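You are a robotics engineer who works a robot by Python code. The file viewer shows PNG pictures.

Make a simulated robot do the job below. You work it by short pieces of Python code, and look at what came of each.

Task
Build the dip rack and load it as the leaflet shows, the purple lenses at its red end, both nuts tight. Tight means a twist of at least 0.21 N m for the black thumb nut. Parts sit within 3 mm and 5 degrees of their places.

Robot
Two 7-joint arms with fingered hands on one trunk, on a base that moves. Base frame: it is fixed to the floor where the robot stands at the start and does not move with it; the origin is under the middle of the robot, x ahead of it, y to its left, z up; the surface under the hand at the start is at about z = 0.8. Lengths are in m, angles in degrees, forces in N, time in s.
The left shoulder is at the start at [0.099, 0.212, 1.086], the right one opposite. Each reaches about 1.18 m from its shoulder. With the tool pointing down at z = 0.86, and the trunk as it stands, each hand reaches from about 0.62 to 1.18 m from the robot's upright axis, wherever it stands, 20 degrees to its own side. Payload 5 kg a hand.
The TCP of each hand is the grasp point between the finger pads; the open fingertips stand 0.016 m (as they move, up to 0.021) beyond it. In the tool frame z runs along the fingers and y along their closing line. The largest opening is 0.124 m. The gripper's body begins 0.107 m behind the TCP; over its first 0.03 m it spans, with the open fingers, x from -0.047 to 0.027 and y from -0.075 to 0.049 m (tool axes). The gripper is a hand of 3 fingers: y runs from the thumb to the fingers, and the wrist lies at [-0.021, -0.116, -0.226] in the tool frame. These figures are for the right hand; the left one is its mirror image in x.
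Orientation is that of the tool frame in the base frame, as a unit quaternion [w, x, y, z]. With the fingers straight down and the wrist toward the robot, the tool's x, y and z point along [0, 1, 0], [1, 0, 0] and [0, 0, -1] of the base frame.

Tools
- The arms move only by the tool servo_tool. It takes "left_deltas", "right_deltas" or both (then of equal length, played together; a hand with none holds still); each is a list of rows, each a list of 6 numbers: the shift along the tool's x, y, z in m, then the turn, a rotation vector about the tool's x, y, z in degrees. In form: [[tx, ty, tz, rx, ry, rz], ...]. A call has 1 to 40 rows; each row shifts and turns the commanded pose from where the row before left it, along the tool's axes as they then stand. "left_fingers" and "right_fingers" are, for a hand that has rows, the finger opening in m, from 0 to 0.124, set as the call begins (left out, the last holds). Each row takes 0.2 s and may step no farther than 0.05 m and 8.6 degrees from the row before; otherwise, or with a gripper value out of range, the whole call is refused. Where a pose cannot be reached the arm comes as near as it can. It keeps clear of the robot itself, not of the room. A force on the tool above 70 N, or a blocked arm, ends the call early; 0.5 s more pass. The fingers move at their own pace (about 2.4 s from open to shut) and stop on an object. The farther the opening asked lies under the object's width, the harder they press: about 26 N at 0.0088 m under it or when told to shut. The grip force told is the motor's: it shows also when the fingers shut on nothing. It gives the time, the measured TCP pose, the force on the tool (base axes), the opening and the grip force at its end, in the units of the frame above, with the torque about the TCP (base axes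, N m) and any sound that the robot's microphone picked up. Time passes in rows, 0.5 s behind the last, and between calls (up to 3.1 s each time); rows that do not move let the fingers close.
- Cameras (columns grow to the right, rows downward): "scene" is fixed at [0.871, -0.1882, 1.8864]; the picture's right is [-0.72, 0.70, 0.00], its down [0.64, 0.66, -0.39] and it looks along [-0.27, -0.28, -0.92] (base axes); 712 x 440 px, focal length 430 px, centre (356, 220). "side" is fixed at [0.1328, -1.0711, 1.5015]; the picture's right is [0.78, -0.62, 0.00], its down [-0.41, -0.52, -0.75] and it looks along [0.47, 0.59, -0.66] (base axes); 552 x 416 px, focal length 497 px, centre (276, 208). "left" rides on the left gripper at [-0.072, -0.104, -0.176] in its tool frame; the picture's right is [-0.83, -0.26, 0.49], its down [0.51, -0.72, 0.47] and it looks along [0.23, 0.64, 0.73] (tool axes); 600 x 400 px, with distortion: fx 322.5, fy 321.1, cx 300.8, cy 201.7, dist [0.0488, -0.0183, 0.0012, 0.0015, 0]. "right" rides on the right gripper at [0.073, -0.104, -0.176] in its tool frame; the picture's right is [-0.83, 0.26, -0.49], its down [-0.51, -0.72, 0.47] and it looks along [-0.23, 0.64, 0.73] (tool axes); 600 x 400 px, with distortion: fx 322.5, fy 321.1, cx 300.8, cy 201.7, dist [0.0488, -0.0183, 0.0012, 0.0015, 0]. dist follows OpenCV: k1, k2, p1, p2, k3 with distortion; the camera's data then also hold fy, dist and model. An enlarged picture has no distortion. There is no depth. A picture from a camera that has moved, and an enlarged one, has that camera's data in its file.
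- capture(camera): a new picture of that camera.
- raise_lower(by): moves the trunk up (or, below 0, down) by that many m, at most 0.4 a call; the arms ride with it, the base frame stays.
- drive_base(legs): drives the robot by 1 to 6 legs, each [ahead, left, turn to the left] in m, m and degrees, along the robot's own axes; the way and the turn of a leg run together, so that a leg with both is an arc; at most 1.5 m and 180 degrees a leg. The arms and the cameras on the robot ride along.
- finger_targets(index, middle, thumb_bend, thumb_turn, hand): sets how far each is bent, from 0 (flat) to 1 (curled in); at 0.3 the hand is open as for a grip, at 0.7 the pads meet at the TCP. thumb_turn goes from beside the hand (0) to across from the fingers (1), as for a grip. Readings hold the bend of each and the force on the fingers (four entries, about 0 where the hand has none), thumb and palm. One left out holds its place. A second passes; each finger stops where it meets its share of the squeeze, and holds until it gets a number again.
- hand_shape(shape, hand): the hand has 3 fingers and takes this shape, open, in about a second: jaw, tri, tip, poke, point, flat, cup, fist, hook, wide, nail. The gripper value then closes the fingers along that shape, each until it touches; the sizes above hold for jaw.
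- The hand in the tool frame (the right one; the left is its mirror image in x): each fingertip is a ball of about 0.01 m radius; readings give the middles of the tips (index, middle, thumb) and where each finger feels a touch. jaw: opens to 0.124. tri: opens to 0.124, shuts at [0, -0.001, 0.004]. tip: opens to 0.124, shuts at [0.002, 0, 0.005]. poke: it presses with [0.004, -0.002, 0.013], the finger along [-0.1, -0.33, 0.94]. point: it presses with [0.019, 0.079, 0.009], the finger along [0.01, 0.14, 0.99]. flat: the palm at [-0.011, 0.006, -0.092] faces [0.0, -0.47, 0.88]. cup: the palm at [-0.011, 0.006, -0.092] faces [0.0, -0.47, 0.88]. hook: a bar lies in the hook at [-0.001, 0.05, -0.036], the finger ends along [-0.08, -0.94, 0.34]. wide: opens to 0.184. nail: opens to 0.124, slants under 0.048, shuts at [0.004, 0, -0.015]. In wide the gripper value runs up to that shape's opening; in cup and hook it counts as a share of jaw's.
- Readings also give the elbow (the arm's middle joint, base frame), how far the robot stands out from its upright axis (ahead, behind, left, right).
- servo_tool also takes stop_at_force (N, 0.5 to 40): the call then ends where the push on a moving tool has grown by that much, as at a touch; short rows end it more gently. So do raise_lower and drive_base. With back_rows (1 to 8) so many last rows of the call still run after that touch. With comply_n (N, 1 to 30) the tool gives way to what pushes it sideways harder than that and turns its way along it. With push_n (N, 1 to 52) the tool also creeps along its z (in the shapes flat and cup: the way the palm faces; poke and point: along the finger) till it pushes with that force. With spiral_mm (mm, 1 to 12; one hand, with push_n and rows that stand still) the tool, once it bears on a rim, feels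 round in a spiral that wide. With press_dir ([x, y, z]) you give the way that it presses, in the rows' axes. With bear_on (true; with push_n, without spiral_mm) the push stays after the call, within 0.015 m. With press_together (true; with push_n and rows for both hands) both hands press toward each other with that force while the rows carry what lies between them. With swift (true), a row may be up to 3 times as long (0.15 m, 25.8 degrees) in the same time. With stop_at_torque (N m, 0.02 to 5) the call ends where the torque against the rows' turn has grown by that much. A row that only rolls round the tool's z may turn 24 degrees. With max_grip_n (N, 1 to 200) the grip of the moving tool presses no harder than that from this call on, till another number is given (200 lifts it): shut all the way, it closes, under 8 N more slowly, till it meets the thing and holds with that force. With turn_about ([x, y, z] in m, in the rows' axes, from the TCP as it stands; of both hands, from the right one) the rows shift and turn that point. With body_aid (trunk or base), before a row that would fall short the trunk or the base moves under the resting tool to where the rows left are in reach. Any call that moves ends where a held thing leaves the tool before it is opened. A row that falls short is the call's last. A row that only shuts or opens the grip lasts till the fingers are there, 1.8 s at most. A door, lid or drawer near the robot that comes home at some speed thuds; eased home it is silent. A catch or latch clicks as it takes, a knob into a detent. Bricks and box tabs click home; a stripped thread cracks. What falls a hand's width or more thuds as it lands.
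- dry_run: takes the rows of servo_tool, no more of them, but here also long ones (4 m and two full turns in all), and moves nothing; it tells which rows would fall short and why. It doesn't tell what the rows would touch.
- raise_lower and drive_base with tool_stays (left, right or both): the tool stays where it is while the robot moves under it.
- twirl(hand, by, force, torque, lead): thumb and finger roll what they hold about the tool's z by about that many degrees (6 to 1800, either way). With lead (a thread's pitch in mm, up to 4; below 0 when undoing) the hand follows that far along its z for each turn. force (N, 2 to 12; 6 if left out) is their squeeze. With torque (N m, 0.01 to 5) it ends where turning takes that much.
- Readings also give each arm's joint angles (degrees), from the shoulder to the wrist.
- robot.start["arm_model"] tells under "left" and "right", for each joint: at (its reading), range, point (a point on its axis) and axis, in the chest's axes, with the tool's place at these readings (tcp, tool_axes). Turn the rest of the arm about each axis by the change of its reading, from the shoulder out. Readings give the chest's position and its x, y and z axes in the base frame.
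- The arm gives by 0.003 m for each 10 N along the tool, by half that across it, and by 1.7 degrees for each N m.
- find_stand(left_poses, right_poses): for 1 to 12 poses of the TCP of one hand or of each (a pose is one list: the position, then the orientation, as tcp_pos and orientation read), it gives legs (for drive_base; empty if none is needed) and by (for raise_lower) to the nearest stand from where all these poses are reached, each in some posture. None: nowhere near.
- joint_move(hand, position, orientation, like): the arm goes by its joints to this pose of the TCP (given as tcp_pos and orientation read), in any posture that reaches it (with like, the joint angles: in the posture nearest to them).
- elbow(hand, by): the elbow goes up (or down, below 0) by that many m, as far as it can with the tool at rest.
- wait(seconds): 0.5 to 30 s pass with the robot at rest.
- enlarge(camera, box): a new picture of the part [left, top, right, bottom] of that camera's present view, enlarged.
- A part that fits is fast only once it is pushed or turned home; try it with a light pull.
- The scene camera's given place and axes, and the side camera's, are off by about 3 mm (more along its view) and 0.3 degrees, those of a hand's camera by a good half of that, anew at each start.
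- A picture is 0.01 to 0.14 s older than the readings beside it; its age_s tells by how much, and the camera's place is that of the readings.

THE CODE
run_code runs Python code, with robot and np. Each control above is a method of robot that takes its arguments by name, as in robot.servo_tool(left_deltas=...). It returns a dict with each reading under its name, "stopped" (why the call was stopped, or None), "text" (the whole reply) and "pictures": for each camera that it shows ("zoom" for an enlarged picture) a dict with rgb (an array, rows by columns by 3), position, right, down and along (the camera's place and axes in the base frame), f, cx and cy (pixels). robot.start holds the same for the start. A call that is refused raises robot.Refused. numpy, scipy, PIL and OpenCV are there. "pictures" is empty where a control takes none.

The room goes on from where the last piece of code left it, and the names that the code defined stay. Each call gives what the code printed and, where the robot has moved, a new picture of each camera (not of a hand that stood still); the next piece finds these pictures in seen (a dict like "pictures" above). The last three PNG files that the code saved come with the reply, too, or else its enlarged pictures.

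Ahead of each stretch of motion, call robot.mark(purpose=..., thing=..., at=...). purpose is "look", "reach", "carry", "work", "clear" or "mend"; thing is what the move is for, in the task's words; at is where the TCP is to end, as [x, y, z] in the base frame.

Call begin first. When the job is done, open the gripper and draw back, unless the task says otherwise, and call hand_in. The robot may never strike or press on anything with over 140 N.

Request:
begin()

```text
The code runs in /workdir/runs/start0.
t: 0.0
left_tcp_pos: [0.7033, -0.0294, 1.0765]
left_orientation: [-0.001, 0.707, 0.707, 0.0]
left_contact_force: [-0.1, -0.5, 0.9]
left_moment: [-0.02, 0.0, 0.0]
left_finger_gap: 0.1239
left_finger_force: 0.1
left_shape: jaw
left_bend: [0.3, 0.3, 0.3, 0.97]
left_finger forces: [0.0, 0.1, 0.0, 0.0, 0.1, 0.1]
left_fingertips: [[-0.0093, 0.0708, 0.0041], [0.0162, 0.0716, 0.0054], [0.0, -0.0719, 0.0019]]
left_joint angles: [121.0, 22.1, -55.5, 111.5, 56.4, -115.2, 69.5]
left_elbow: [0.5549, 0.3658, 1.0675]
right_tcp_pos: [0.5296, -0.6795, 1.1085]
right_orientation: [0.0, 0.708, 0.707, 0.0]
right_contact_force: [-0.9, 0.2, 0.6]
right_moment: [-0.01, 0.02, 0.02]
right_finger_gap: 0.1236
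right_finger_force: 0.0
right_shape: jaw
right_bend: [0.3, 0.3, 0.3, 0.97]
right_finger forces: [0.0, 0.0, 0.1, 0.1, 0.0, 0.1]
right_fingertips: [[0.0092, 0.0719, 0.004], [-0.0149, 0.0721, 0.0056], [-0.0001, -0.0716, 0.0019]]
right_joint angles: [48.0, 146.7, -40.9, 102.5, -9.2, 37.2, 136.8]
right_elbow: [0.0457, -0.492, 1.469]
trunk travel left (down, up): [-0.275, 0.288]
robot x, y, heading: [0.0003, 0.0009, -0.0]
stands out: [0.799, 0.297, 0.451, 0.769]
chest position: [0.0826, -0.0, 1.0978]
chest axes: [[0.8074, 0.0, -0.59], [0.0, 1.0, 0.0], [0.59, 0.0, 0.8074]]
at 0 s; pictures: scene, right, left, side
```

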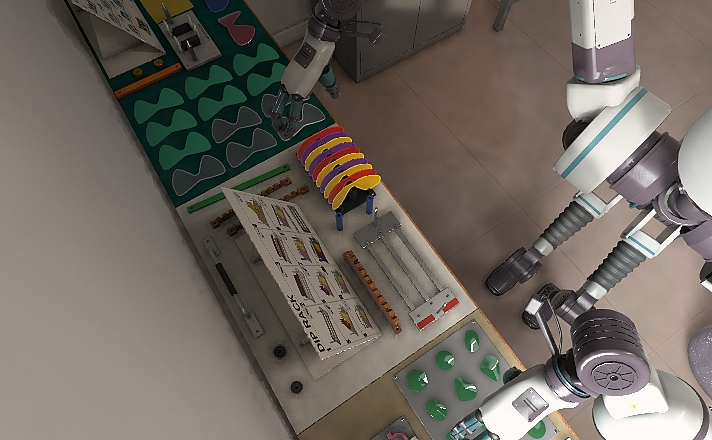

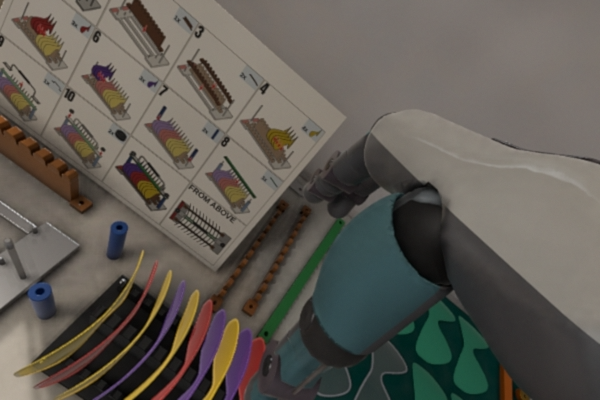

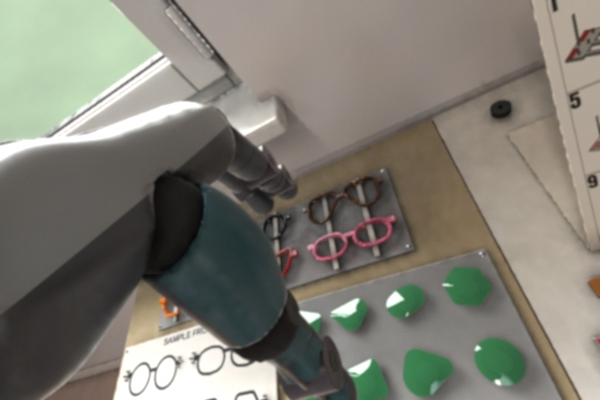

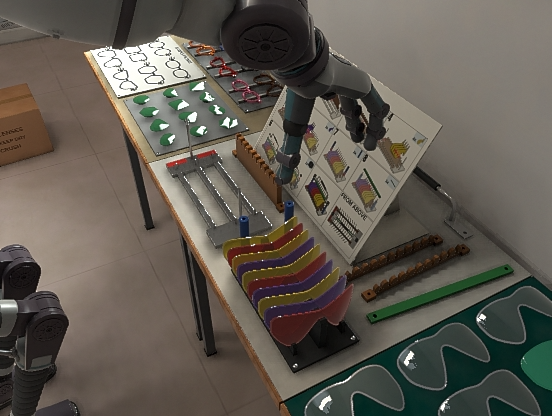

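```python
import os, json
from PIL import Image
print(os.getcwd())
print(robot.start.keys())
def save(p,name,scale=1):
    im=Image.fromarray(p['rgb'])
    if scale!=1: im=im.resize((int(im.width*scale),int(im.height*scale)),Image.LANCZOS)
    im.save(name)
r=robot.enlarge(camera='scene',box=[215,180,395,370])
print(r.keys()); print({k:v for k,v in r['pictures']['zoom'].items() if k!='rgb'}, r['pictures']['zoom']['rgb'].shape)
save(r['pictures']['zoom'],'a.png')
r=robot.enlarge(camera='right',box=[0,0,350,280])
save(r['pictures']['zoom'],'b.png')
r=robot.enlarge(camera='side',box=[250,70,450,280])
save(r['pictures']['zoom'],'c.png')
```

```text
/workdir/runs/start0
dict_keys(['stopped', 'text', 't', 'left_tcp_pos', 'left_orientation', 'left_contact_force', 'left_moment', 'left_finger_gap', 'left_finger_force', 'left_shape', 'left_bend', 'left_finger forces', 'left_fingertips', 'left_joint angles', 'left_elbow', 'right_tcp_pos', 'right_orientation', 'right_contact_force', 'right_moment', 'right_finger_gap', 'right_finger_force', 'right_shape', 'right_bend', 'right_finger forces', 'right_fingertips', 'right_joint angles', 'right_elbow', 'trunk travel left (down, up)', 'robot x, y, heading', 'stands out', 'chest position', 'chest axes', 'pictures', 'arm_model'])
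dict_keys(['stopped', 'text', '2.32 times; it has an f, cx and cy of its own', 'pictures'])
{'position': array([ 0.871 , -0.1882,  1.8864]), 'right': array([-0.7168,  0.6972,  0.    ]), 'down': array([ 0.6428,  0.6609, -0.3874]), 'along': array([-0.2701, -0.2777, -0.9219]), 'f': 995.5, 'cx': 474.1, 'cy': 92.6, 'age_s': 0.119} (440, 712, 3)
at 0 s; pictures: a.png, b.png, c.png
```

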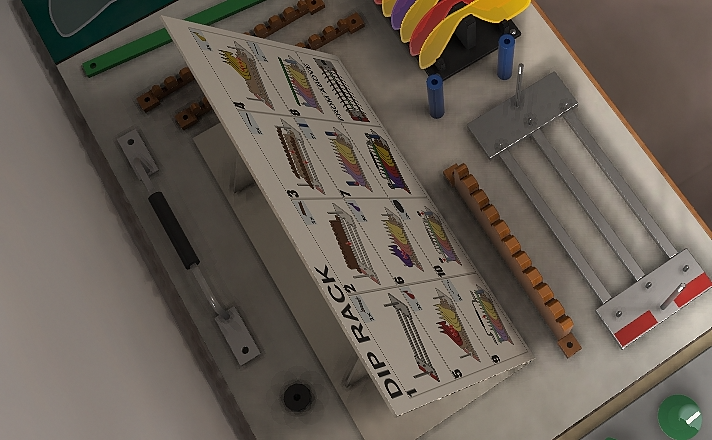

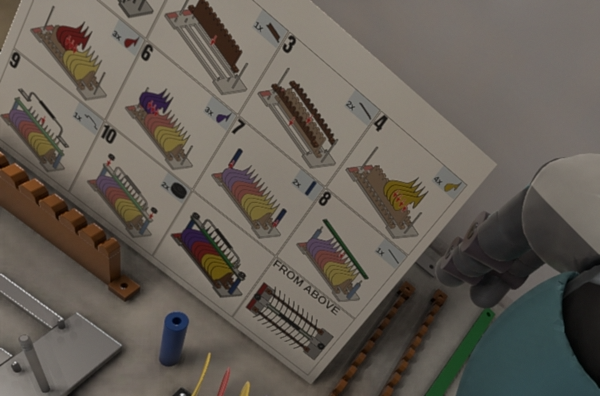

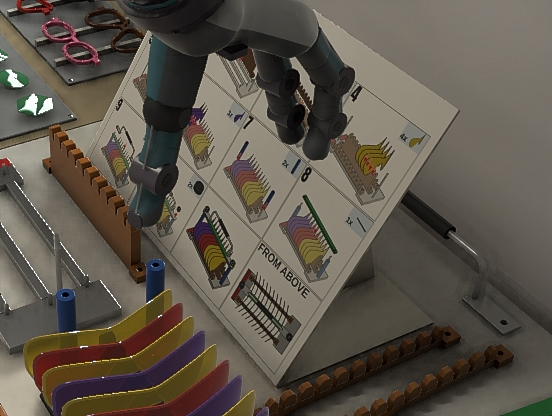

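```python
import cv2
def zoom(cam,box):
    r=robot.enlarge(camera=cam,box=[int(b) for b in box])
    return r['pictures']['zoom']
def ray(p,u,v):
    f=p['f']; fy=p.get('fy',f)
    x=(u-p['cx'])/f; y=(v-p['cy'])/fy
    if p.get('dist') is not None:
        K=np.array([[f,0,p['cx']],[0,fy,p['cy']],[0,0,1.]])
        x,y=cv2.undistortPoints(np.array([[[u,v]]],float),K,np.array(p['dist'],float))[0,0]
    d=np.array(p['right'])*x+np.array(p['down'])*y+np.array(p['along'])
    return np.array(p['position'],float),d/np.linalg.norm(d)
def onz(p,u,v,z):
    o,d=ray(p,u,v); return o+d*(z-o[2])/d[2]
def proj(p,P):
    P=np.asarray(P,float); D=P-np.array(p['position'])
    z=D@np.array(p['along']); x=D@np.array(p['right'])/z; y=D@np.array(p['down'])/z
    if p.get('dist') is not None:
        k1,k2,p1,p2,k3=p['dist']; r2=x*x+y*y; g=1+k1*r2+k2*r2*r2+k3*r2**3
        x,y=x*g+2*p1*x*y+p2*(r2+2*x*x), y*g+p1*(r2+2*y*y)+2*p2*x*y
    return np.stack([p['cx']+p['f']*x,p['cy']+p.get('fy',p['f'])*y],-1)
def tri(obs):
    A=np.zeros((3,3));b=np.zeros(3);R=[]
    for p,u,v in obs:
        o,d=ray(p,u,v);M=np.eye(3)-np.outer(d,d);A+=M;b+=M@o;R.append((o,M))
    X=np.linalg.solve(A,b)
    return X,[round(float(np.linalg.norm(M@(X-o)))*1000,1) for o,M in R]
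S0=robot.start['pictures']
for k,p in S0.items(): print(k,{a:b for a,b in p.items() if a!='rgb'})
# leaflet corners
sc=S0['scene']; sd=S0['side']; rr=S0['right']
print(tri([(sc,222,187),(sd,443,125),(rr,347,119)]))
print(tri([(sc,301,204),(sd,352,264),(rr,218,270)]))
print(onz(sc,382,335,0.8))
print(robot.start['arm_model'])
```

```text
scene {'position': array([ 0.871 , -0.1882,  1.8864]), 'right': array([-0.7168,  0.6972,  0.    ]), 'down': array([ 0.6428,  0.6609, -0.3874]), 'along': array([-0.2701, -0.2777, -0.9219]), 'f': 429.9, 'cx': 356.0, 'cy': 220.0, 'age_s': 0.119}
right {'position': array([ 0.4263, -0.6068,  1.2848]), 'right': array([ 0.2617, -0.8295,  0.4935]), 'down': array([-0.7226, -0.5074, -0.4696]), 'along': array([ 0.6399, -0.2337, -0.7321]), 'f': 322.5, 'cx': 300.8, 'cy': 201.7, 'fy': 321.1, 'dist': array([ 0.0488, -0.0183,  0.0012,  0.0015,  0.    ]), 'model': 'radial', 'age_s': 0.133}
left {'position': array([ 0.5995, -0.1013,  1.2535]), 'right': array([-0.262 , -0.8301, -0.4921]), 'down': array([-0.7211,  0.5073, -0.4718]), 'along': array([ 0.6413,  0.2314, -0.7316]), 'f': 322.5, 'cx': 300.8, 'cy': 201.7, 'fy': 321.1, 'dist': array([ 0.0488, -0.0183,  0.0012,  0.0015,  0.    ]), 'model': 'radial', 'age_s': 0.114}
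side {'position': array([ 0.1328, -1.0711,  1.5015]), 'right': array([ 0.782 , -0.6233,  0.    ]), 'down': array([-0.4126, -0.5176, -0.7496]), 'along': array([ 0.4672,  0.5861, -0.6619]), 'f': 497.0, 'cx': 276.0, 'cy': 208.0, 'age_s': 0.134}
(array([ 0.78198791, -0.69500769,  1.06286883]), [2.6, 2.2, 3.2])
(array([ 0.63425957, -0.66499132,  0.80392891]), [10.4, 3.9, 6.9])
[ 0.72110162 -0.25042693  0.8       ]
{'left': {'at': [120.99, 22.08, -55.47, 111.47, 56.37, -115.17, 69.54], 'range': [[-66.0, 170.0], [-23.0, 147.0], [-147.0, 147.0], [2.0, 144.0], [-164.0, 164.0], [-115.0, 115.0], [-172.0, 172.0]], 'point': [[0.02, 0.1279, 0.0], [0.02, 0.2117, 0.0], [0.134, 0.2657, 0.0685], [0.3991, 0.3641, 0.2514], [0.3807, 0.2468, 0.3361], [0.286, -0.0079, 0.464], [0.3386, -0.0079, 0.448]], 'axis': [[0.0, -1.0, 0.0], [-0.5149, 0.0, 0.8572], [-0.7944, -0.3758, -0.4772], [0.6068, -0.5253, -0.5965], [0.3154, 0.848, -0.4259], [-0.2714, -0.3495, -0.8968], [-0.9571, 0.0, 0.2896]], 'slides': [False, False, False, False, False, False, False], 'tcp': [0.5126, -0.0292, 0.3502], 'tool_axes': [[0.0, 1.0, 0.0], [0.8073, 0.0, 0.5901], [0.5901, 0.0, -0.8073]]}, 'right': {'at': [47.95, 146.68, -40.89, 102.53, -9.22, 37.24, 136.77], 'range': [[-66.0, 170.0], [-23.0, 147.0], [-147.0, 147.0], [2.0, 144.0], [-164.0, 164.0], [-115.0, 115.0], [-172.0, 172.0]], 'point': [[0.02, -0.128, 0.0], [0.02, -0.2117, 0.0], [-0.0691, -0.2906, 0.0803], [-0.2491, -0.4942, 0.2792], [-0.1391, -0.5763, 0.3284], [0.128, -0.7009, 0.3859], [0.1807, -0.7009, 0.37]], 'axis': [[0.0, -1.0, 0.0], [-0.6697, 0.0, -0.7426], [-0.6205, -0.5494, 0.5596], [0.13, 0.6317, 0.7643], [0.8895, -0.4148, 0.1915], [0.1985, 0.7285, 0.6556], [0.9572, -0.0003, -0.2895]], 'slides': [False, False, False, False, False, False, False], 'tcp': [0.3546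, -0.6796, 0.2722], 'tool_axes': [[0.0003, 1.0, 0.0001], [0.8073, -0.0004, 0.5902], [0.5902, -0.0001, -0.8073]]}}
at 0 s; pictures: none, as the robot has not moved
```

```python
def tiles(cam,box,w,h):
    out=[]
    l,t,r_,b=box
    for y in range(t,b,int(h*0.85)):
        for x in range(l,r_,int(w*0.85)):
            W,H={'scene':(712,440),'side':(552,416),'left':(600,400),'right':(600,400)}[cam]
            x0=min(x,W-w);y0=min(y,H-h)
            out.append(zoom(cam,[x0,y0,x0+w,y0+h]))
    return out
def rect(ts,O,U,V,W,H):
    # O origin, U,V per-pixel vectors
    uu,vv=np.meshgrid(np.arange(W),np.arange(H))
    P=np.array(O)+uu[...,None]*np.array(U)+vv[...,None]*np.array(V)
    out=np.zeros((H,W,3),np.uint8); best=np.zeros((H,W))
    for p in ts:
        q=proj(p,P).astype(np.float32)-0.5
        h,w=p['rgb'].shape[:2]
        m=np.minimum(np.minimum(q[...,0],w-1-q[...,0]),np.minimum(q[...,1],h-1-q[...,1]))
        im=cv2.remap(p['rgb'],q[...,0],q[...,1],cv2.INTER_CUBIC)
        s=m>best; out[s]=im[s]; best[s]=m[s]
    return out
TR=np.array([0.782,-0.695,1.063]); BR=np.array([0.636,-0.668,0.804]); BL=onz(sc,382,335,0.804); TL=onz(sc,322,359,1.063)
print(TL,BL)
Tsc=tiles('scene',[215,180,390,365],118,73)
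Trr=tiles('right',[0,0,350,280],100,66)
Tsd=tiles('side',[250,70,450,280],92,69)
U=(TR-TL); V=(BR-TR); print(np.linalg.norm(U),np.linalg.norm(V),U@V)
W,H=1700,1200
def gain(im,g=1.5): return np.clip(im.astype(float)*g,0,255).astype(np.uint8)
Image.fromarray(gain(rect(Tsc,TL-0.02*U-0.02*V,U/W*1.04,V/H*1.04,W,H))).save('a.png')
Image.fromarray(gain(rect(Trr,TL-0.02*U-0.02*V,U/W*1.04,V/H*1.04,W,H),1.8)).save('b.png')
Image.fromarray(gain(rect(Tsd,TL-0.02*U-0.02*V,U/W*1.04,V/H*1.04,W,H))).save('c.png')
```

```text
[ 0.86661829 -0.28189047  1.063     ] [ 0.72165353 -0.25019782  0.804     ]
0.42168677349886674 0.2985397795939428 0.0012003133325045015
at 0 s; pictures: a.png, b.png, c.png
```

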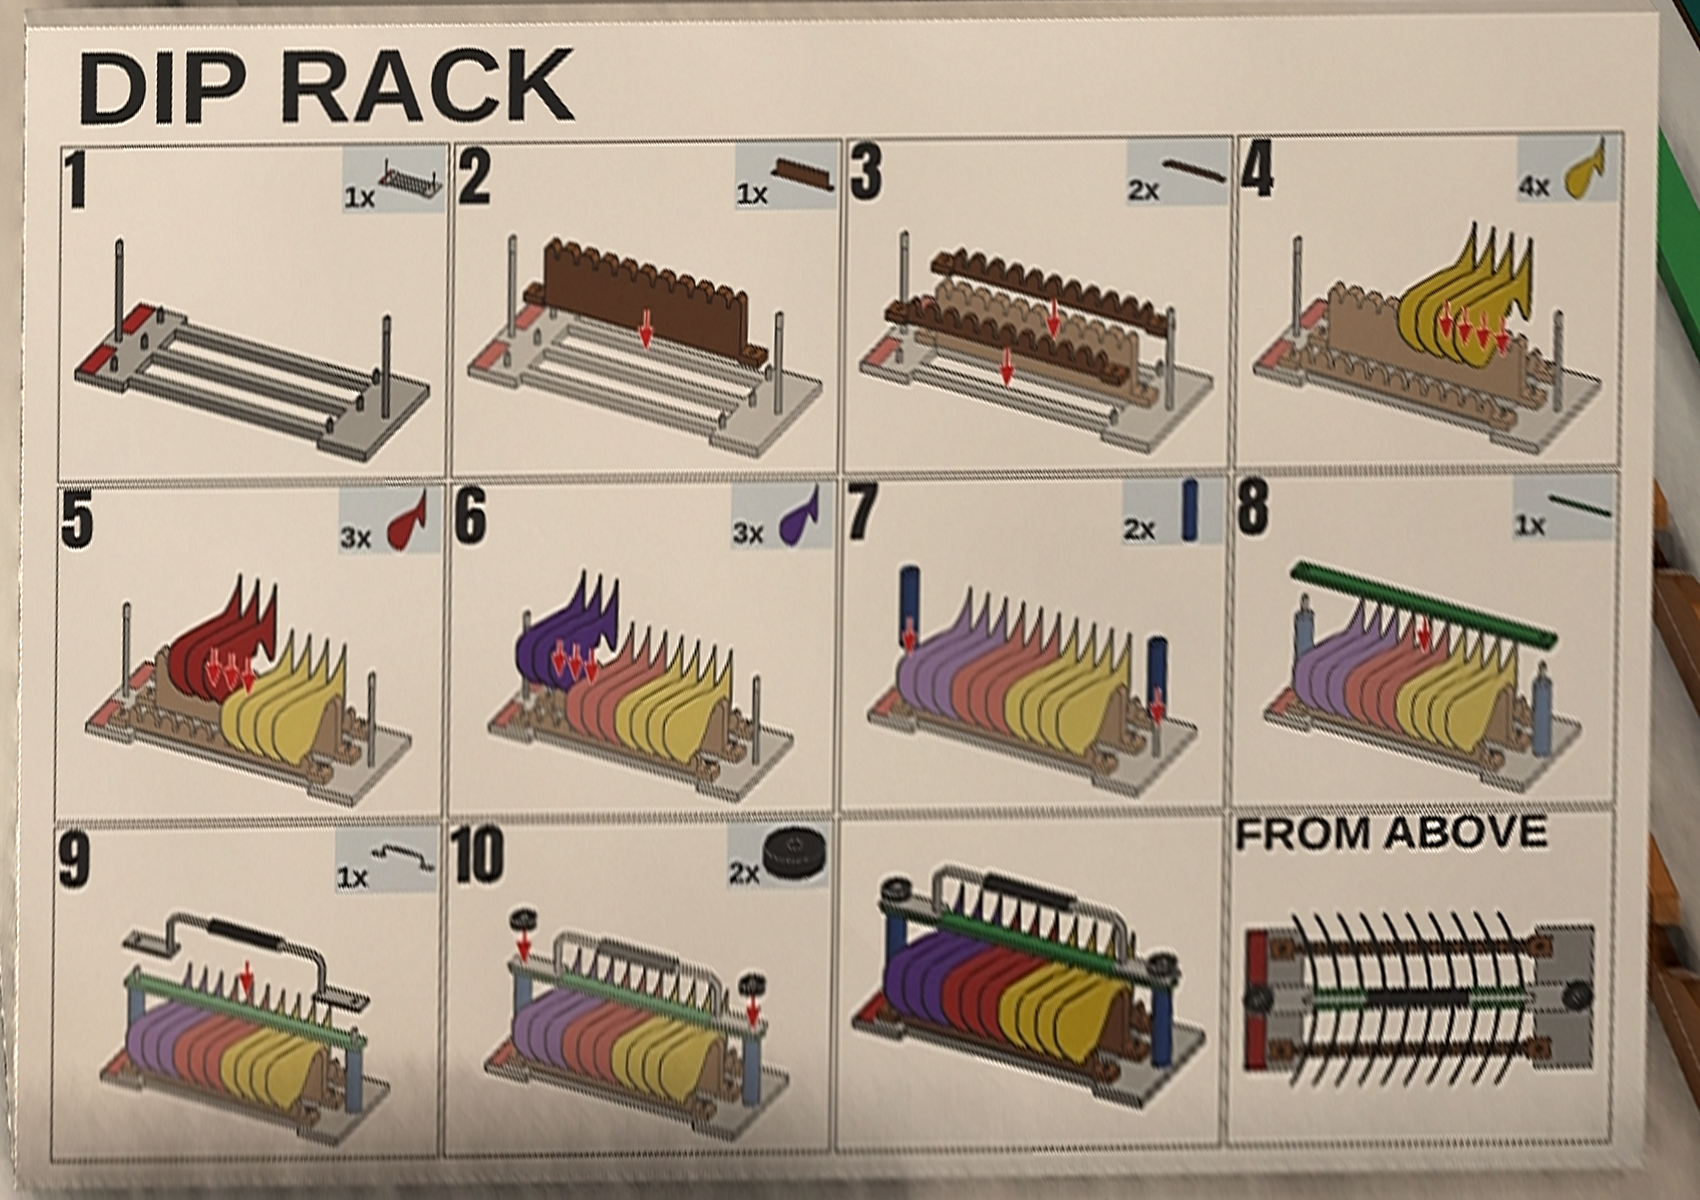

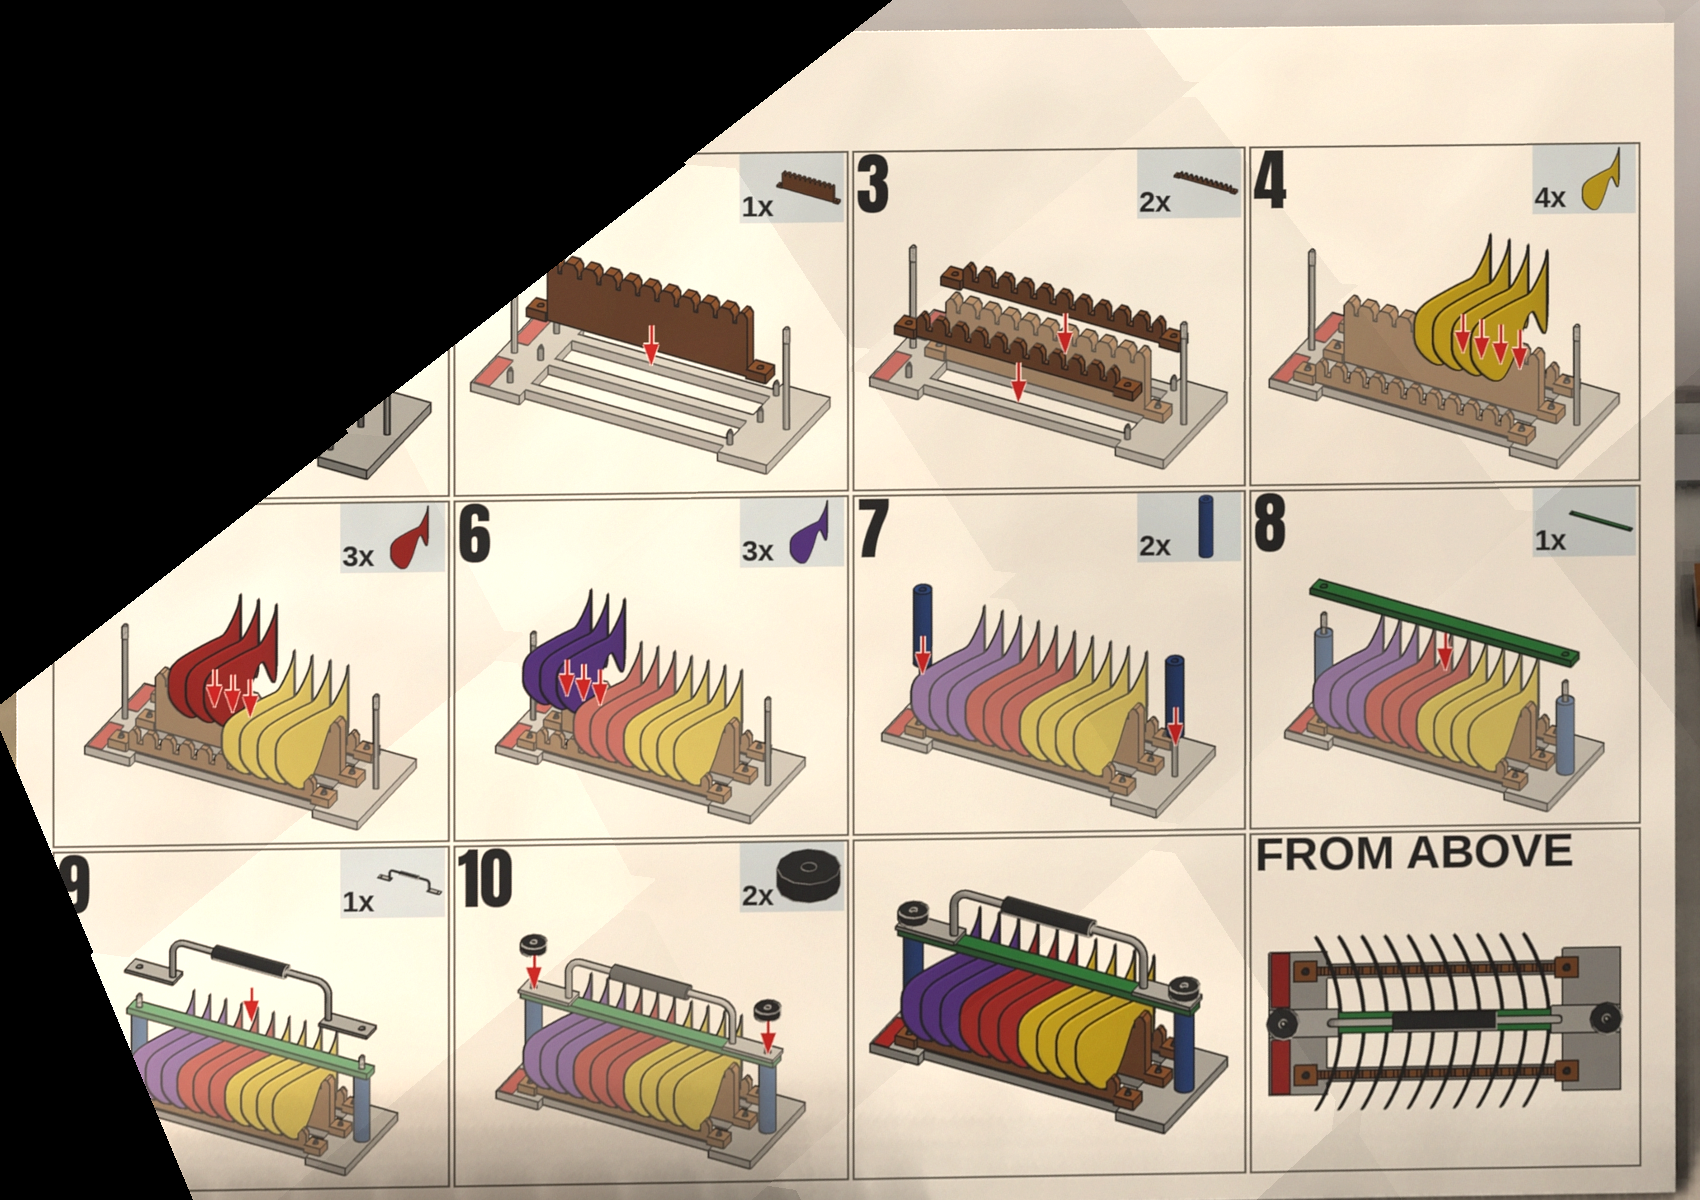

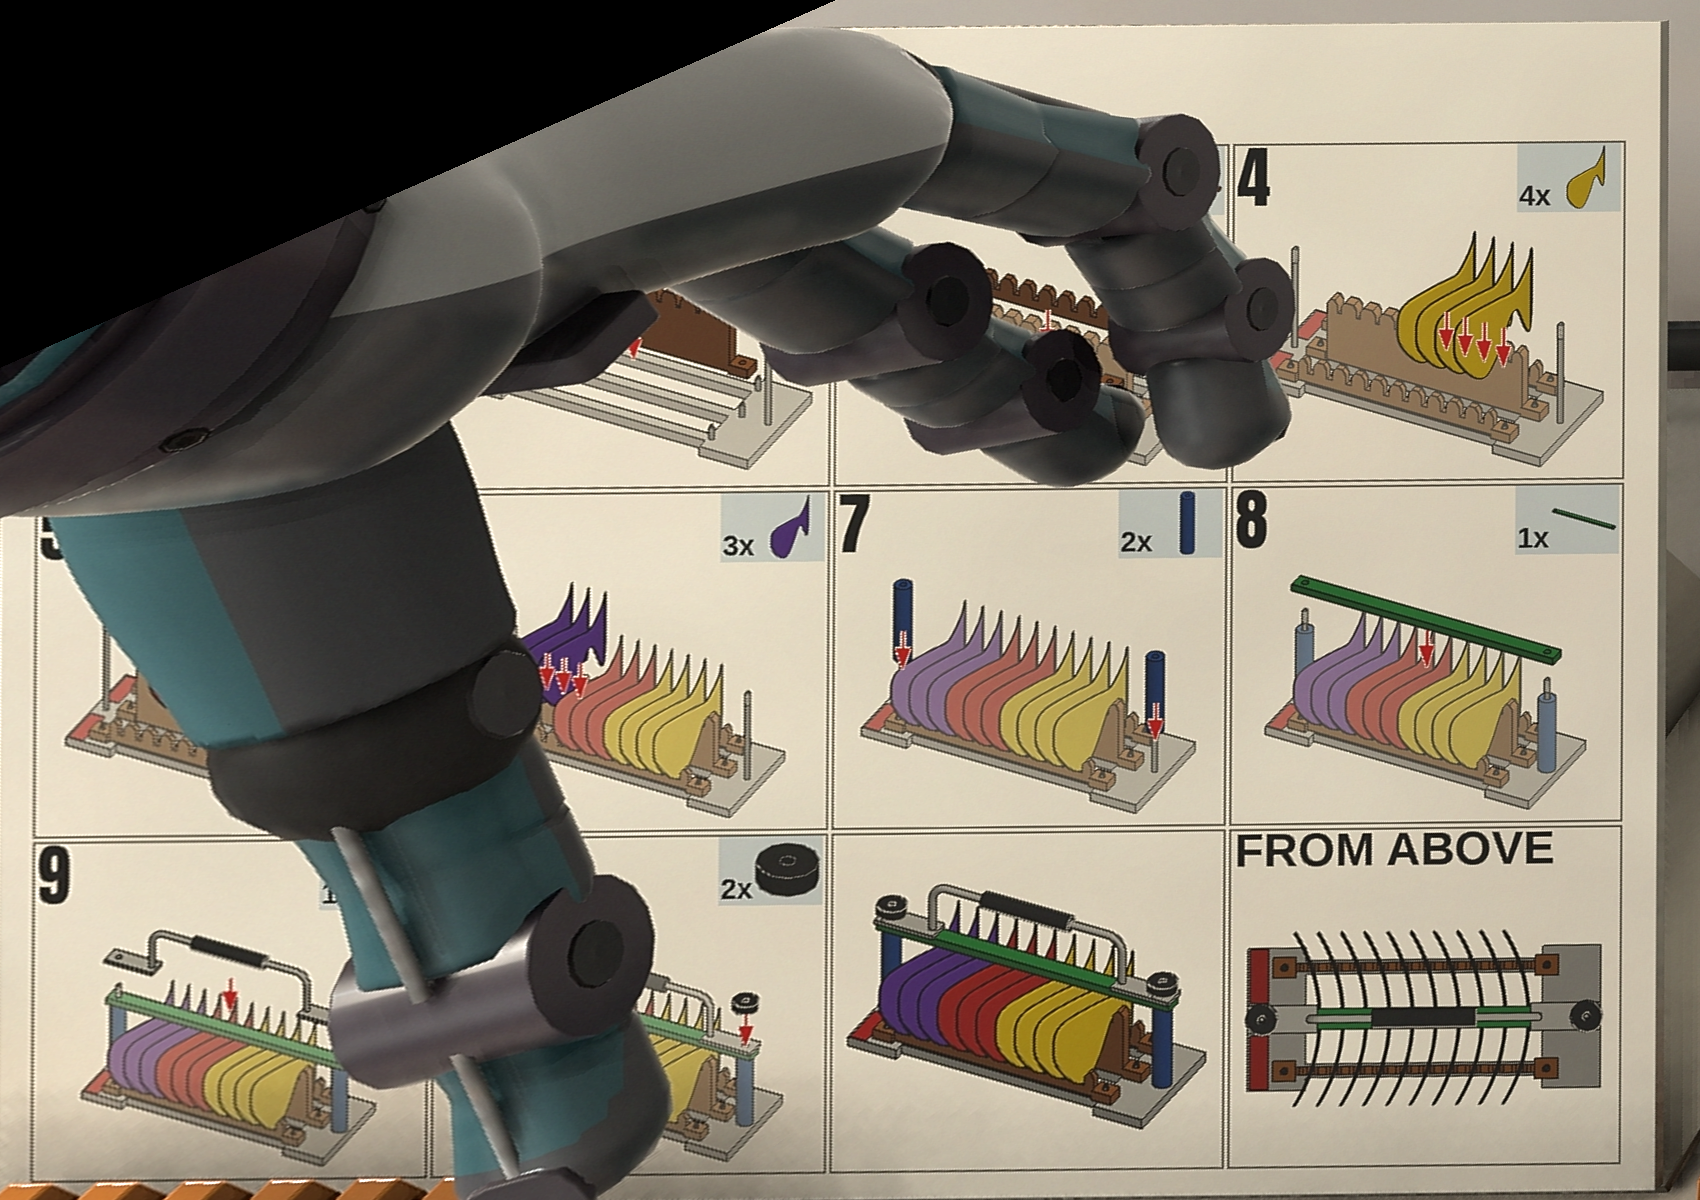

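```python
Tsc=tiles('scene',[165,110,480,430],118,73)
Tsd=tiles('side',[150,120,530,390],92,69)
print(len(Tsc),len(Tsd))
def top(ts,x0,x1,y0,y1,z,s=0.0004,g=1.5,grid=0.02):
    # picture: up = +x, left = +y
    W=int((y1-y0)/s);H=int((x1-x0)/s)
    im=gain(rect(ts,[x1,y1,z],[0,-s,0],[-s,0,0],W,H),g).copy()
    if grid:
        for y in np.arange(np.ceil(y0/grid)*grid,y1,grid):
            u=int(round((y1-y)/s)); cv2.line(im,(u,0),(u,8),(0,255,255),1); cv2.putText(im,'%.2f'%y,(u-18,20),0,0.35,(0,255,255),1)
        for x in np.arange(np.ceil(x0/grid)*grid,x1,grid):
            v=int(round((x1-x)/s)); cv2.line(im,(0,v),(8,v),(0,255,255),1); cv2.putText(im,'%.2f'%x,(10,v+4),0,0.35,(0,255,255),1)
    return im
Image.fromarray(top(Tsc,0.38,1.02,-0.92,-0.10,0.803,s=0.0005)).save('a.png')
Image.fromarray(top(Tsd,0.38,1.02,-0.92,-0.10,0.803,s=0.0005)).save('b.png')
im1=gain(rect(Trr,TL+0.49*U+0.68*V,U/W*0.5,V/H*0.5,1700,760),1.6)
im2=gain(rect(Trr,TL+0.25*U+0.09*V,U/W*0.5,V/H*0.5,1700,760),1.6)
Image.fromarray(np.vstack([im1,im2])).save('c.png')
```

```text
24 25
at 0 s; pictures: a.png, b.png, c.png
```

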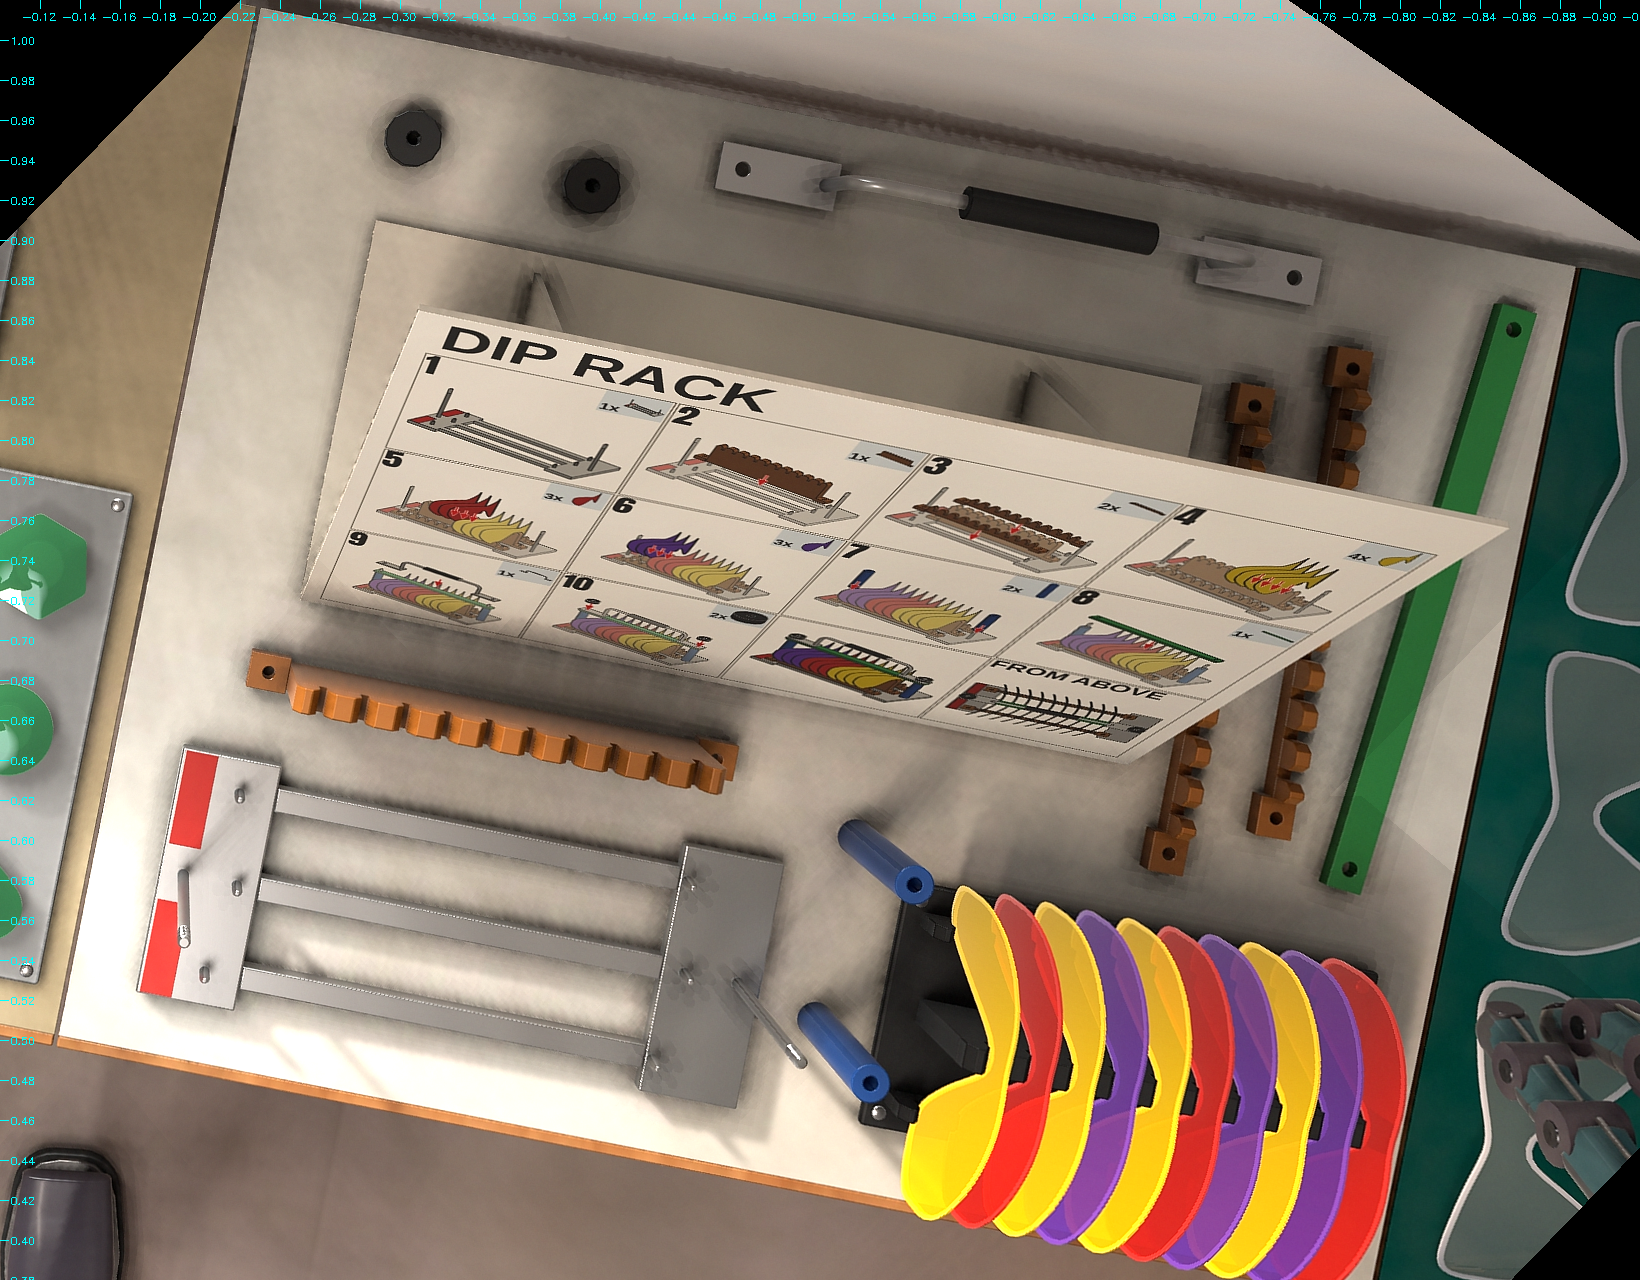

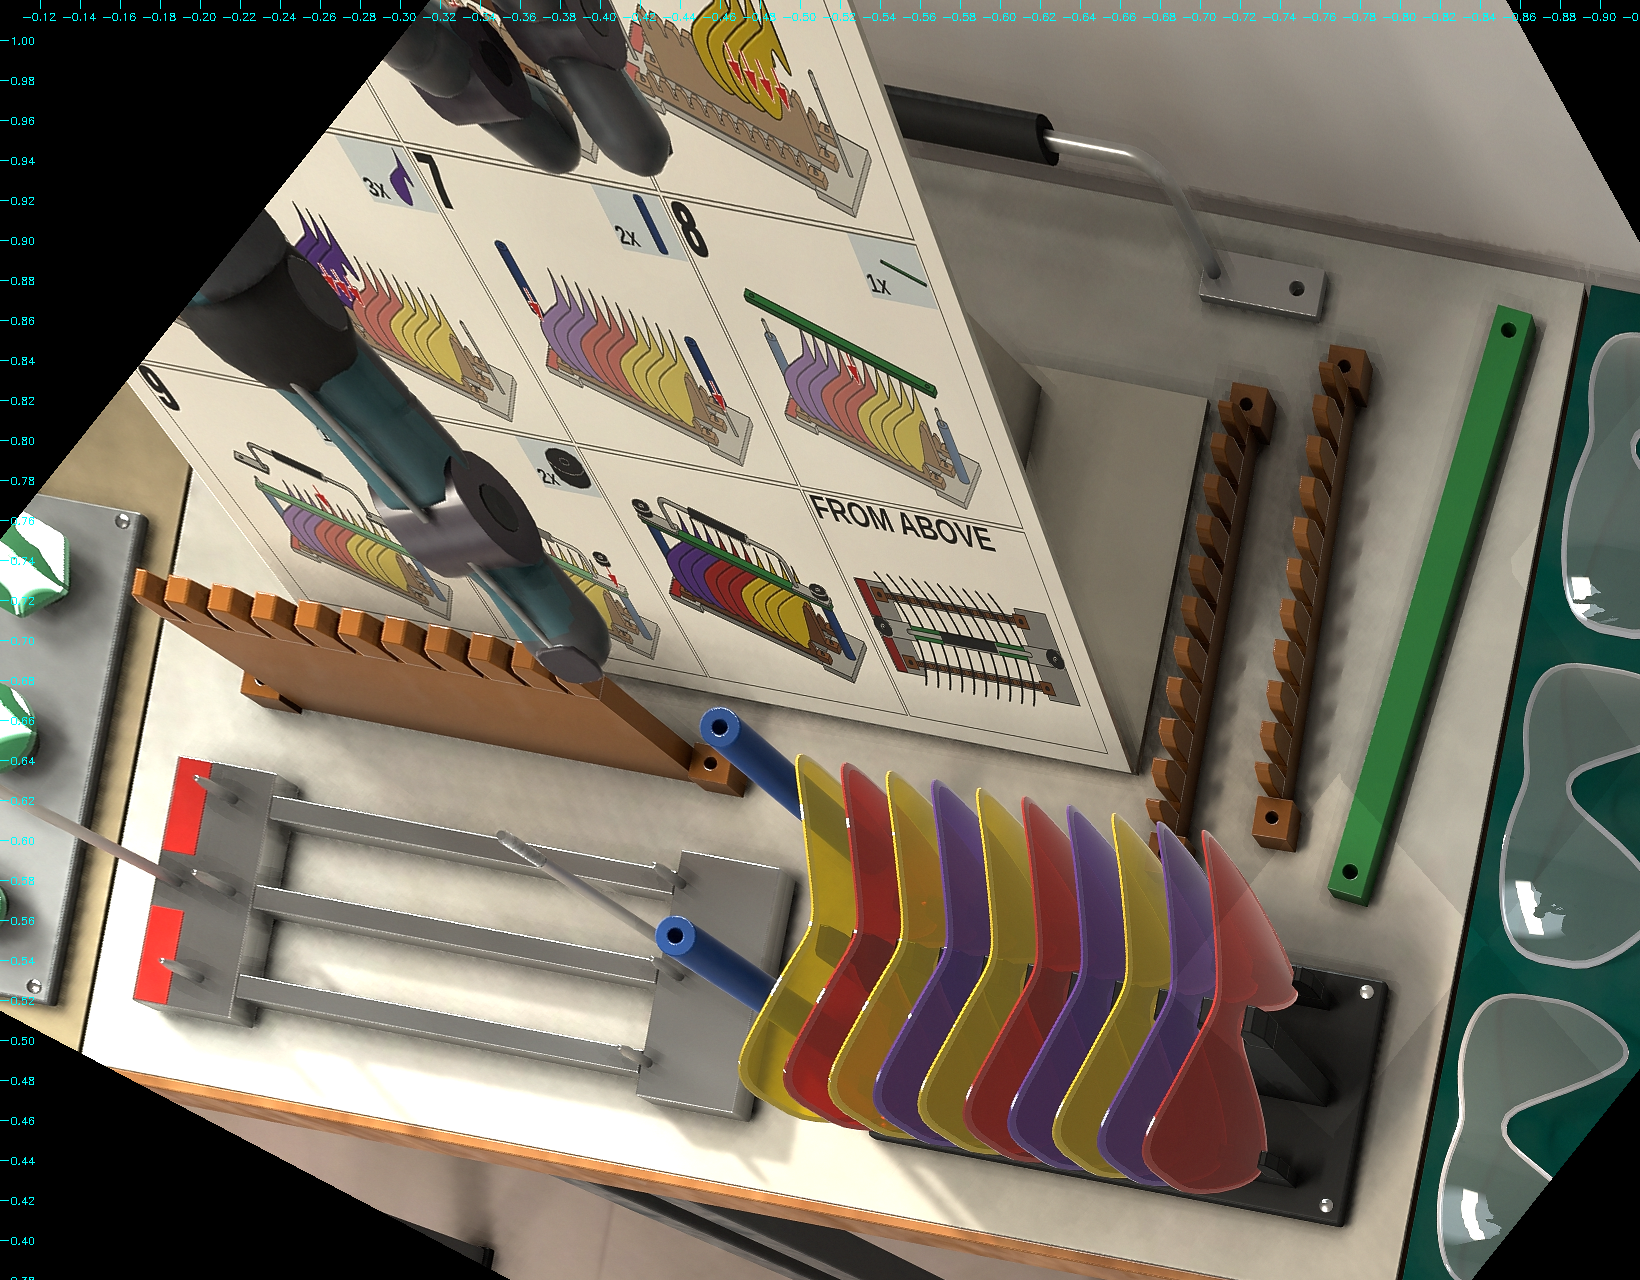

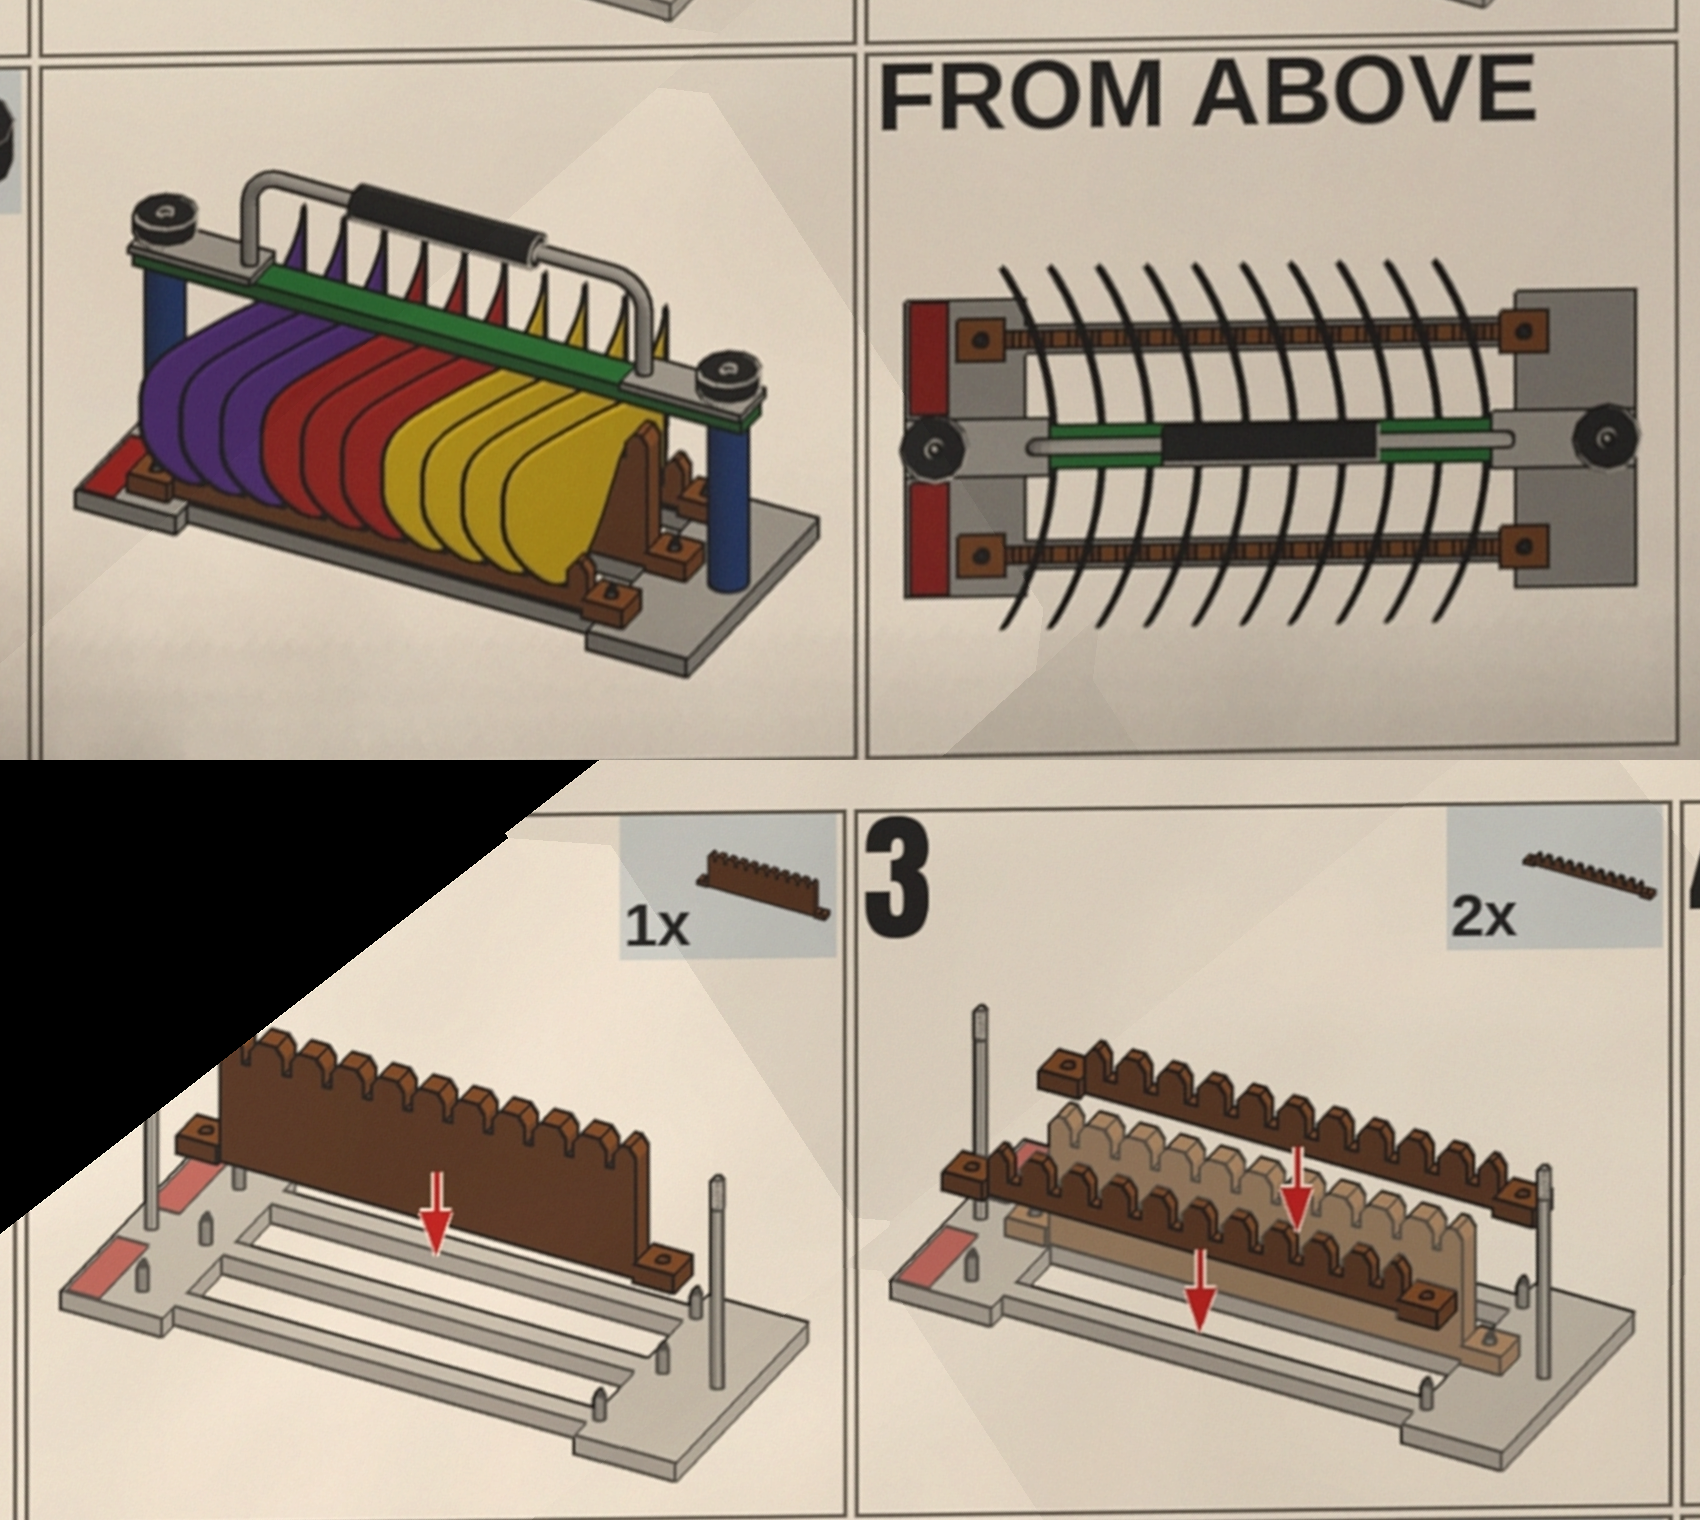

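```python
from scipy import ndimage as ndi
from scipy.optimize import least_squares
from scipy.spatial.transform import Rotation as Rot
np.set_printoptions(precision=4,suppress=True,linewidth=160)
SZ={'scene':(712,440),'side':(552,416),'left':(600,400),'right':(600,400)}
def tp(u,v,z=0.803): return np.array([1.02-v*0.0005,-0.10-u*0.0005,z])
def pix(cam,u,v): return proj(S0[cam],tp(u,v))
def tri2(a,b): return tri([(sc,*pix('scene',*a)),(sd,*pix('side',*b))])
for n,a,b in [('tallR',(717,759),(710,763)),('tallL',(268,672),(260,679)),('Afar',(1254,405),(1246,404)),('Bnear',(1275,818),(1272,817)),('Bfar',(1353,369),(1344,366)),
 ('Gnear',(1349,869),(1350,872)),('Gfar',(1513,329),(1508,330)),('HR',(1294,277),(1297,288)),('S1',(913,884),(719,726)),('S2',(869,1082),(675,935)),
 ('postG',(803,1064),(500,833)),('pin1',(239,799),(196,777)),('pin2',(236,891),(194,872)),('pin3',(204,977),(161,960)),
 ('baseTL',(186,744),(180,757)),('baseBL',(137,991),(134,998)),('baseTR',(783,862),(781,868)),('baseBR',(736,1107),(733,1113)),
 ('lens1 tip',(960,886),(799,755)),('lens10 tip',(1326,960),(1206,830)),('lens1 mid',(1003,1066),(810,925)),('hgripR',(1158,238),(1046,138)),
 ('tooth0',(299,712),(140,580)),('table corner',(1578,266),(1584,283))]:
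    print(n,*tri2(a,b))
z1=zoom('side',[262,120,402,200]); save(z1,'a.png',2)
z2=zoom('scene',[440,370,558,440]); save(z2,'b.png',2)
z3=zoom('scene',[255,50,373,145]); save(z3,'c.png',2)
```

```text
tallR [ 0.6393 -0.4571  0.8039] [1.9, 1.9]
tallL [ 0.682  -0.2324  0.8034] [2.6, 2.6]
Afar [ 0.8168 -0.7249  0.8053] [1.2, 1.2]
Bnear [ 0.611  -0.7367  0.8041] [0.3, 0.3]
Bfar [ 0.8349 -0.7739  0.8061] [1.0, 1.0]
Gnear [ 0.585  -0.7748  0.8019] [0.3, 0.3]
Gfar [ 0.8549 -0.8549  0.8041] [1.0, 1.0]
HR [ 0.8807 -0.7477  0.7997] [1.2, 1.2]
S1 [ 0.5986 -0.5291  0.8818] [0.9, 0.9]
S2 [ 0.5064 -0.509   0.881 ] [1.0, 1.0]
postG [ 0.5275 -0.4681  0.9167] [0.9, 0.9]
pin1 [ 0.6223 -0.2179  0.8177] [1.9, 1.9]
pin2 [ 0.5765 -0.2164  0.817 ] [2.2, 2.2]
pin3 [ 0.5336 -0.2004  0.8168] [2.6, 2.6]
baseTL [ 0.6449 -0.191   0.8016] [3.5, 3.5]
baseBL [ 0.5227 -0.1675  0.8021] [1.8, 1.8]
baseTR [ 0.5876 -0.4908  0.8022] [1.5, 1.5]
baseBR [ 0.4649 -0.4672  0.8024] [1.6, 1.6]
lens1 tip [ 0.5944 -0.5551  0.87  ] [1.0, 1.0]
lens10 tip [ 0.561  -0.7332  0.864 ] [3.4, 3.4]
lens1 mid [ 0.5123 -0.57    0.8809] [2.9, 2.9]
hgripR [ 0.8978 -0.655   0.8508] [2.7, 2.7]
tooth0 [ 0.677  -0.2471  0.8637] [1.7, 1.7]
table corner [ 0.8862 -0.8914  0.7972] [1.4, 1.4]
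at 0 s; pictures: a.png, b.png, c.png
```

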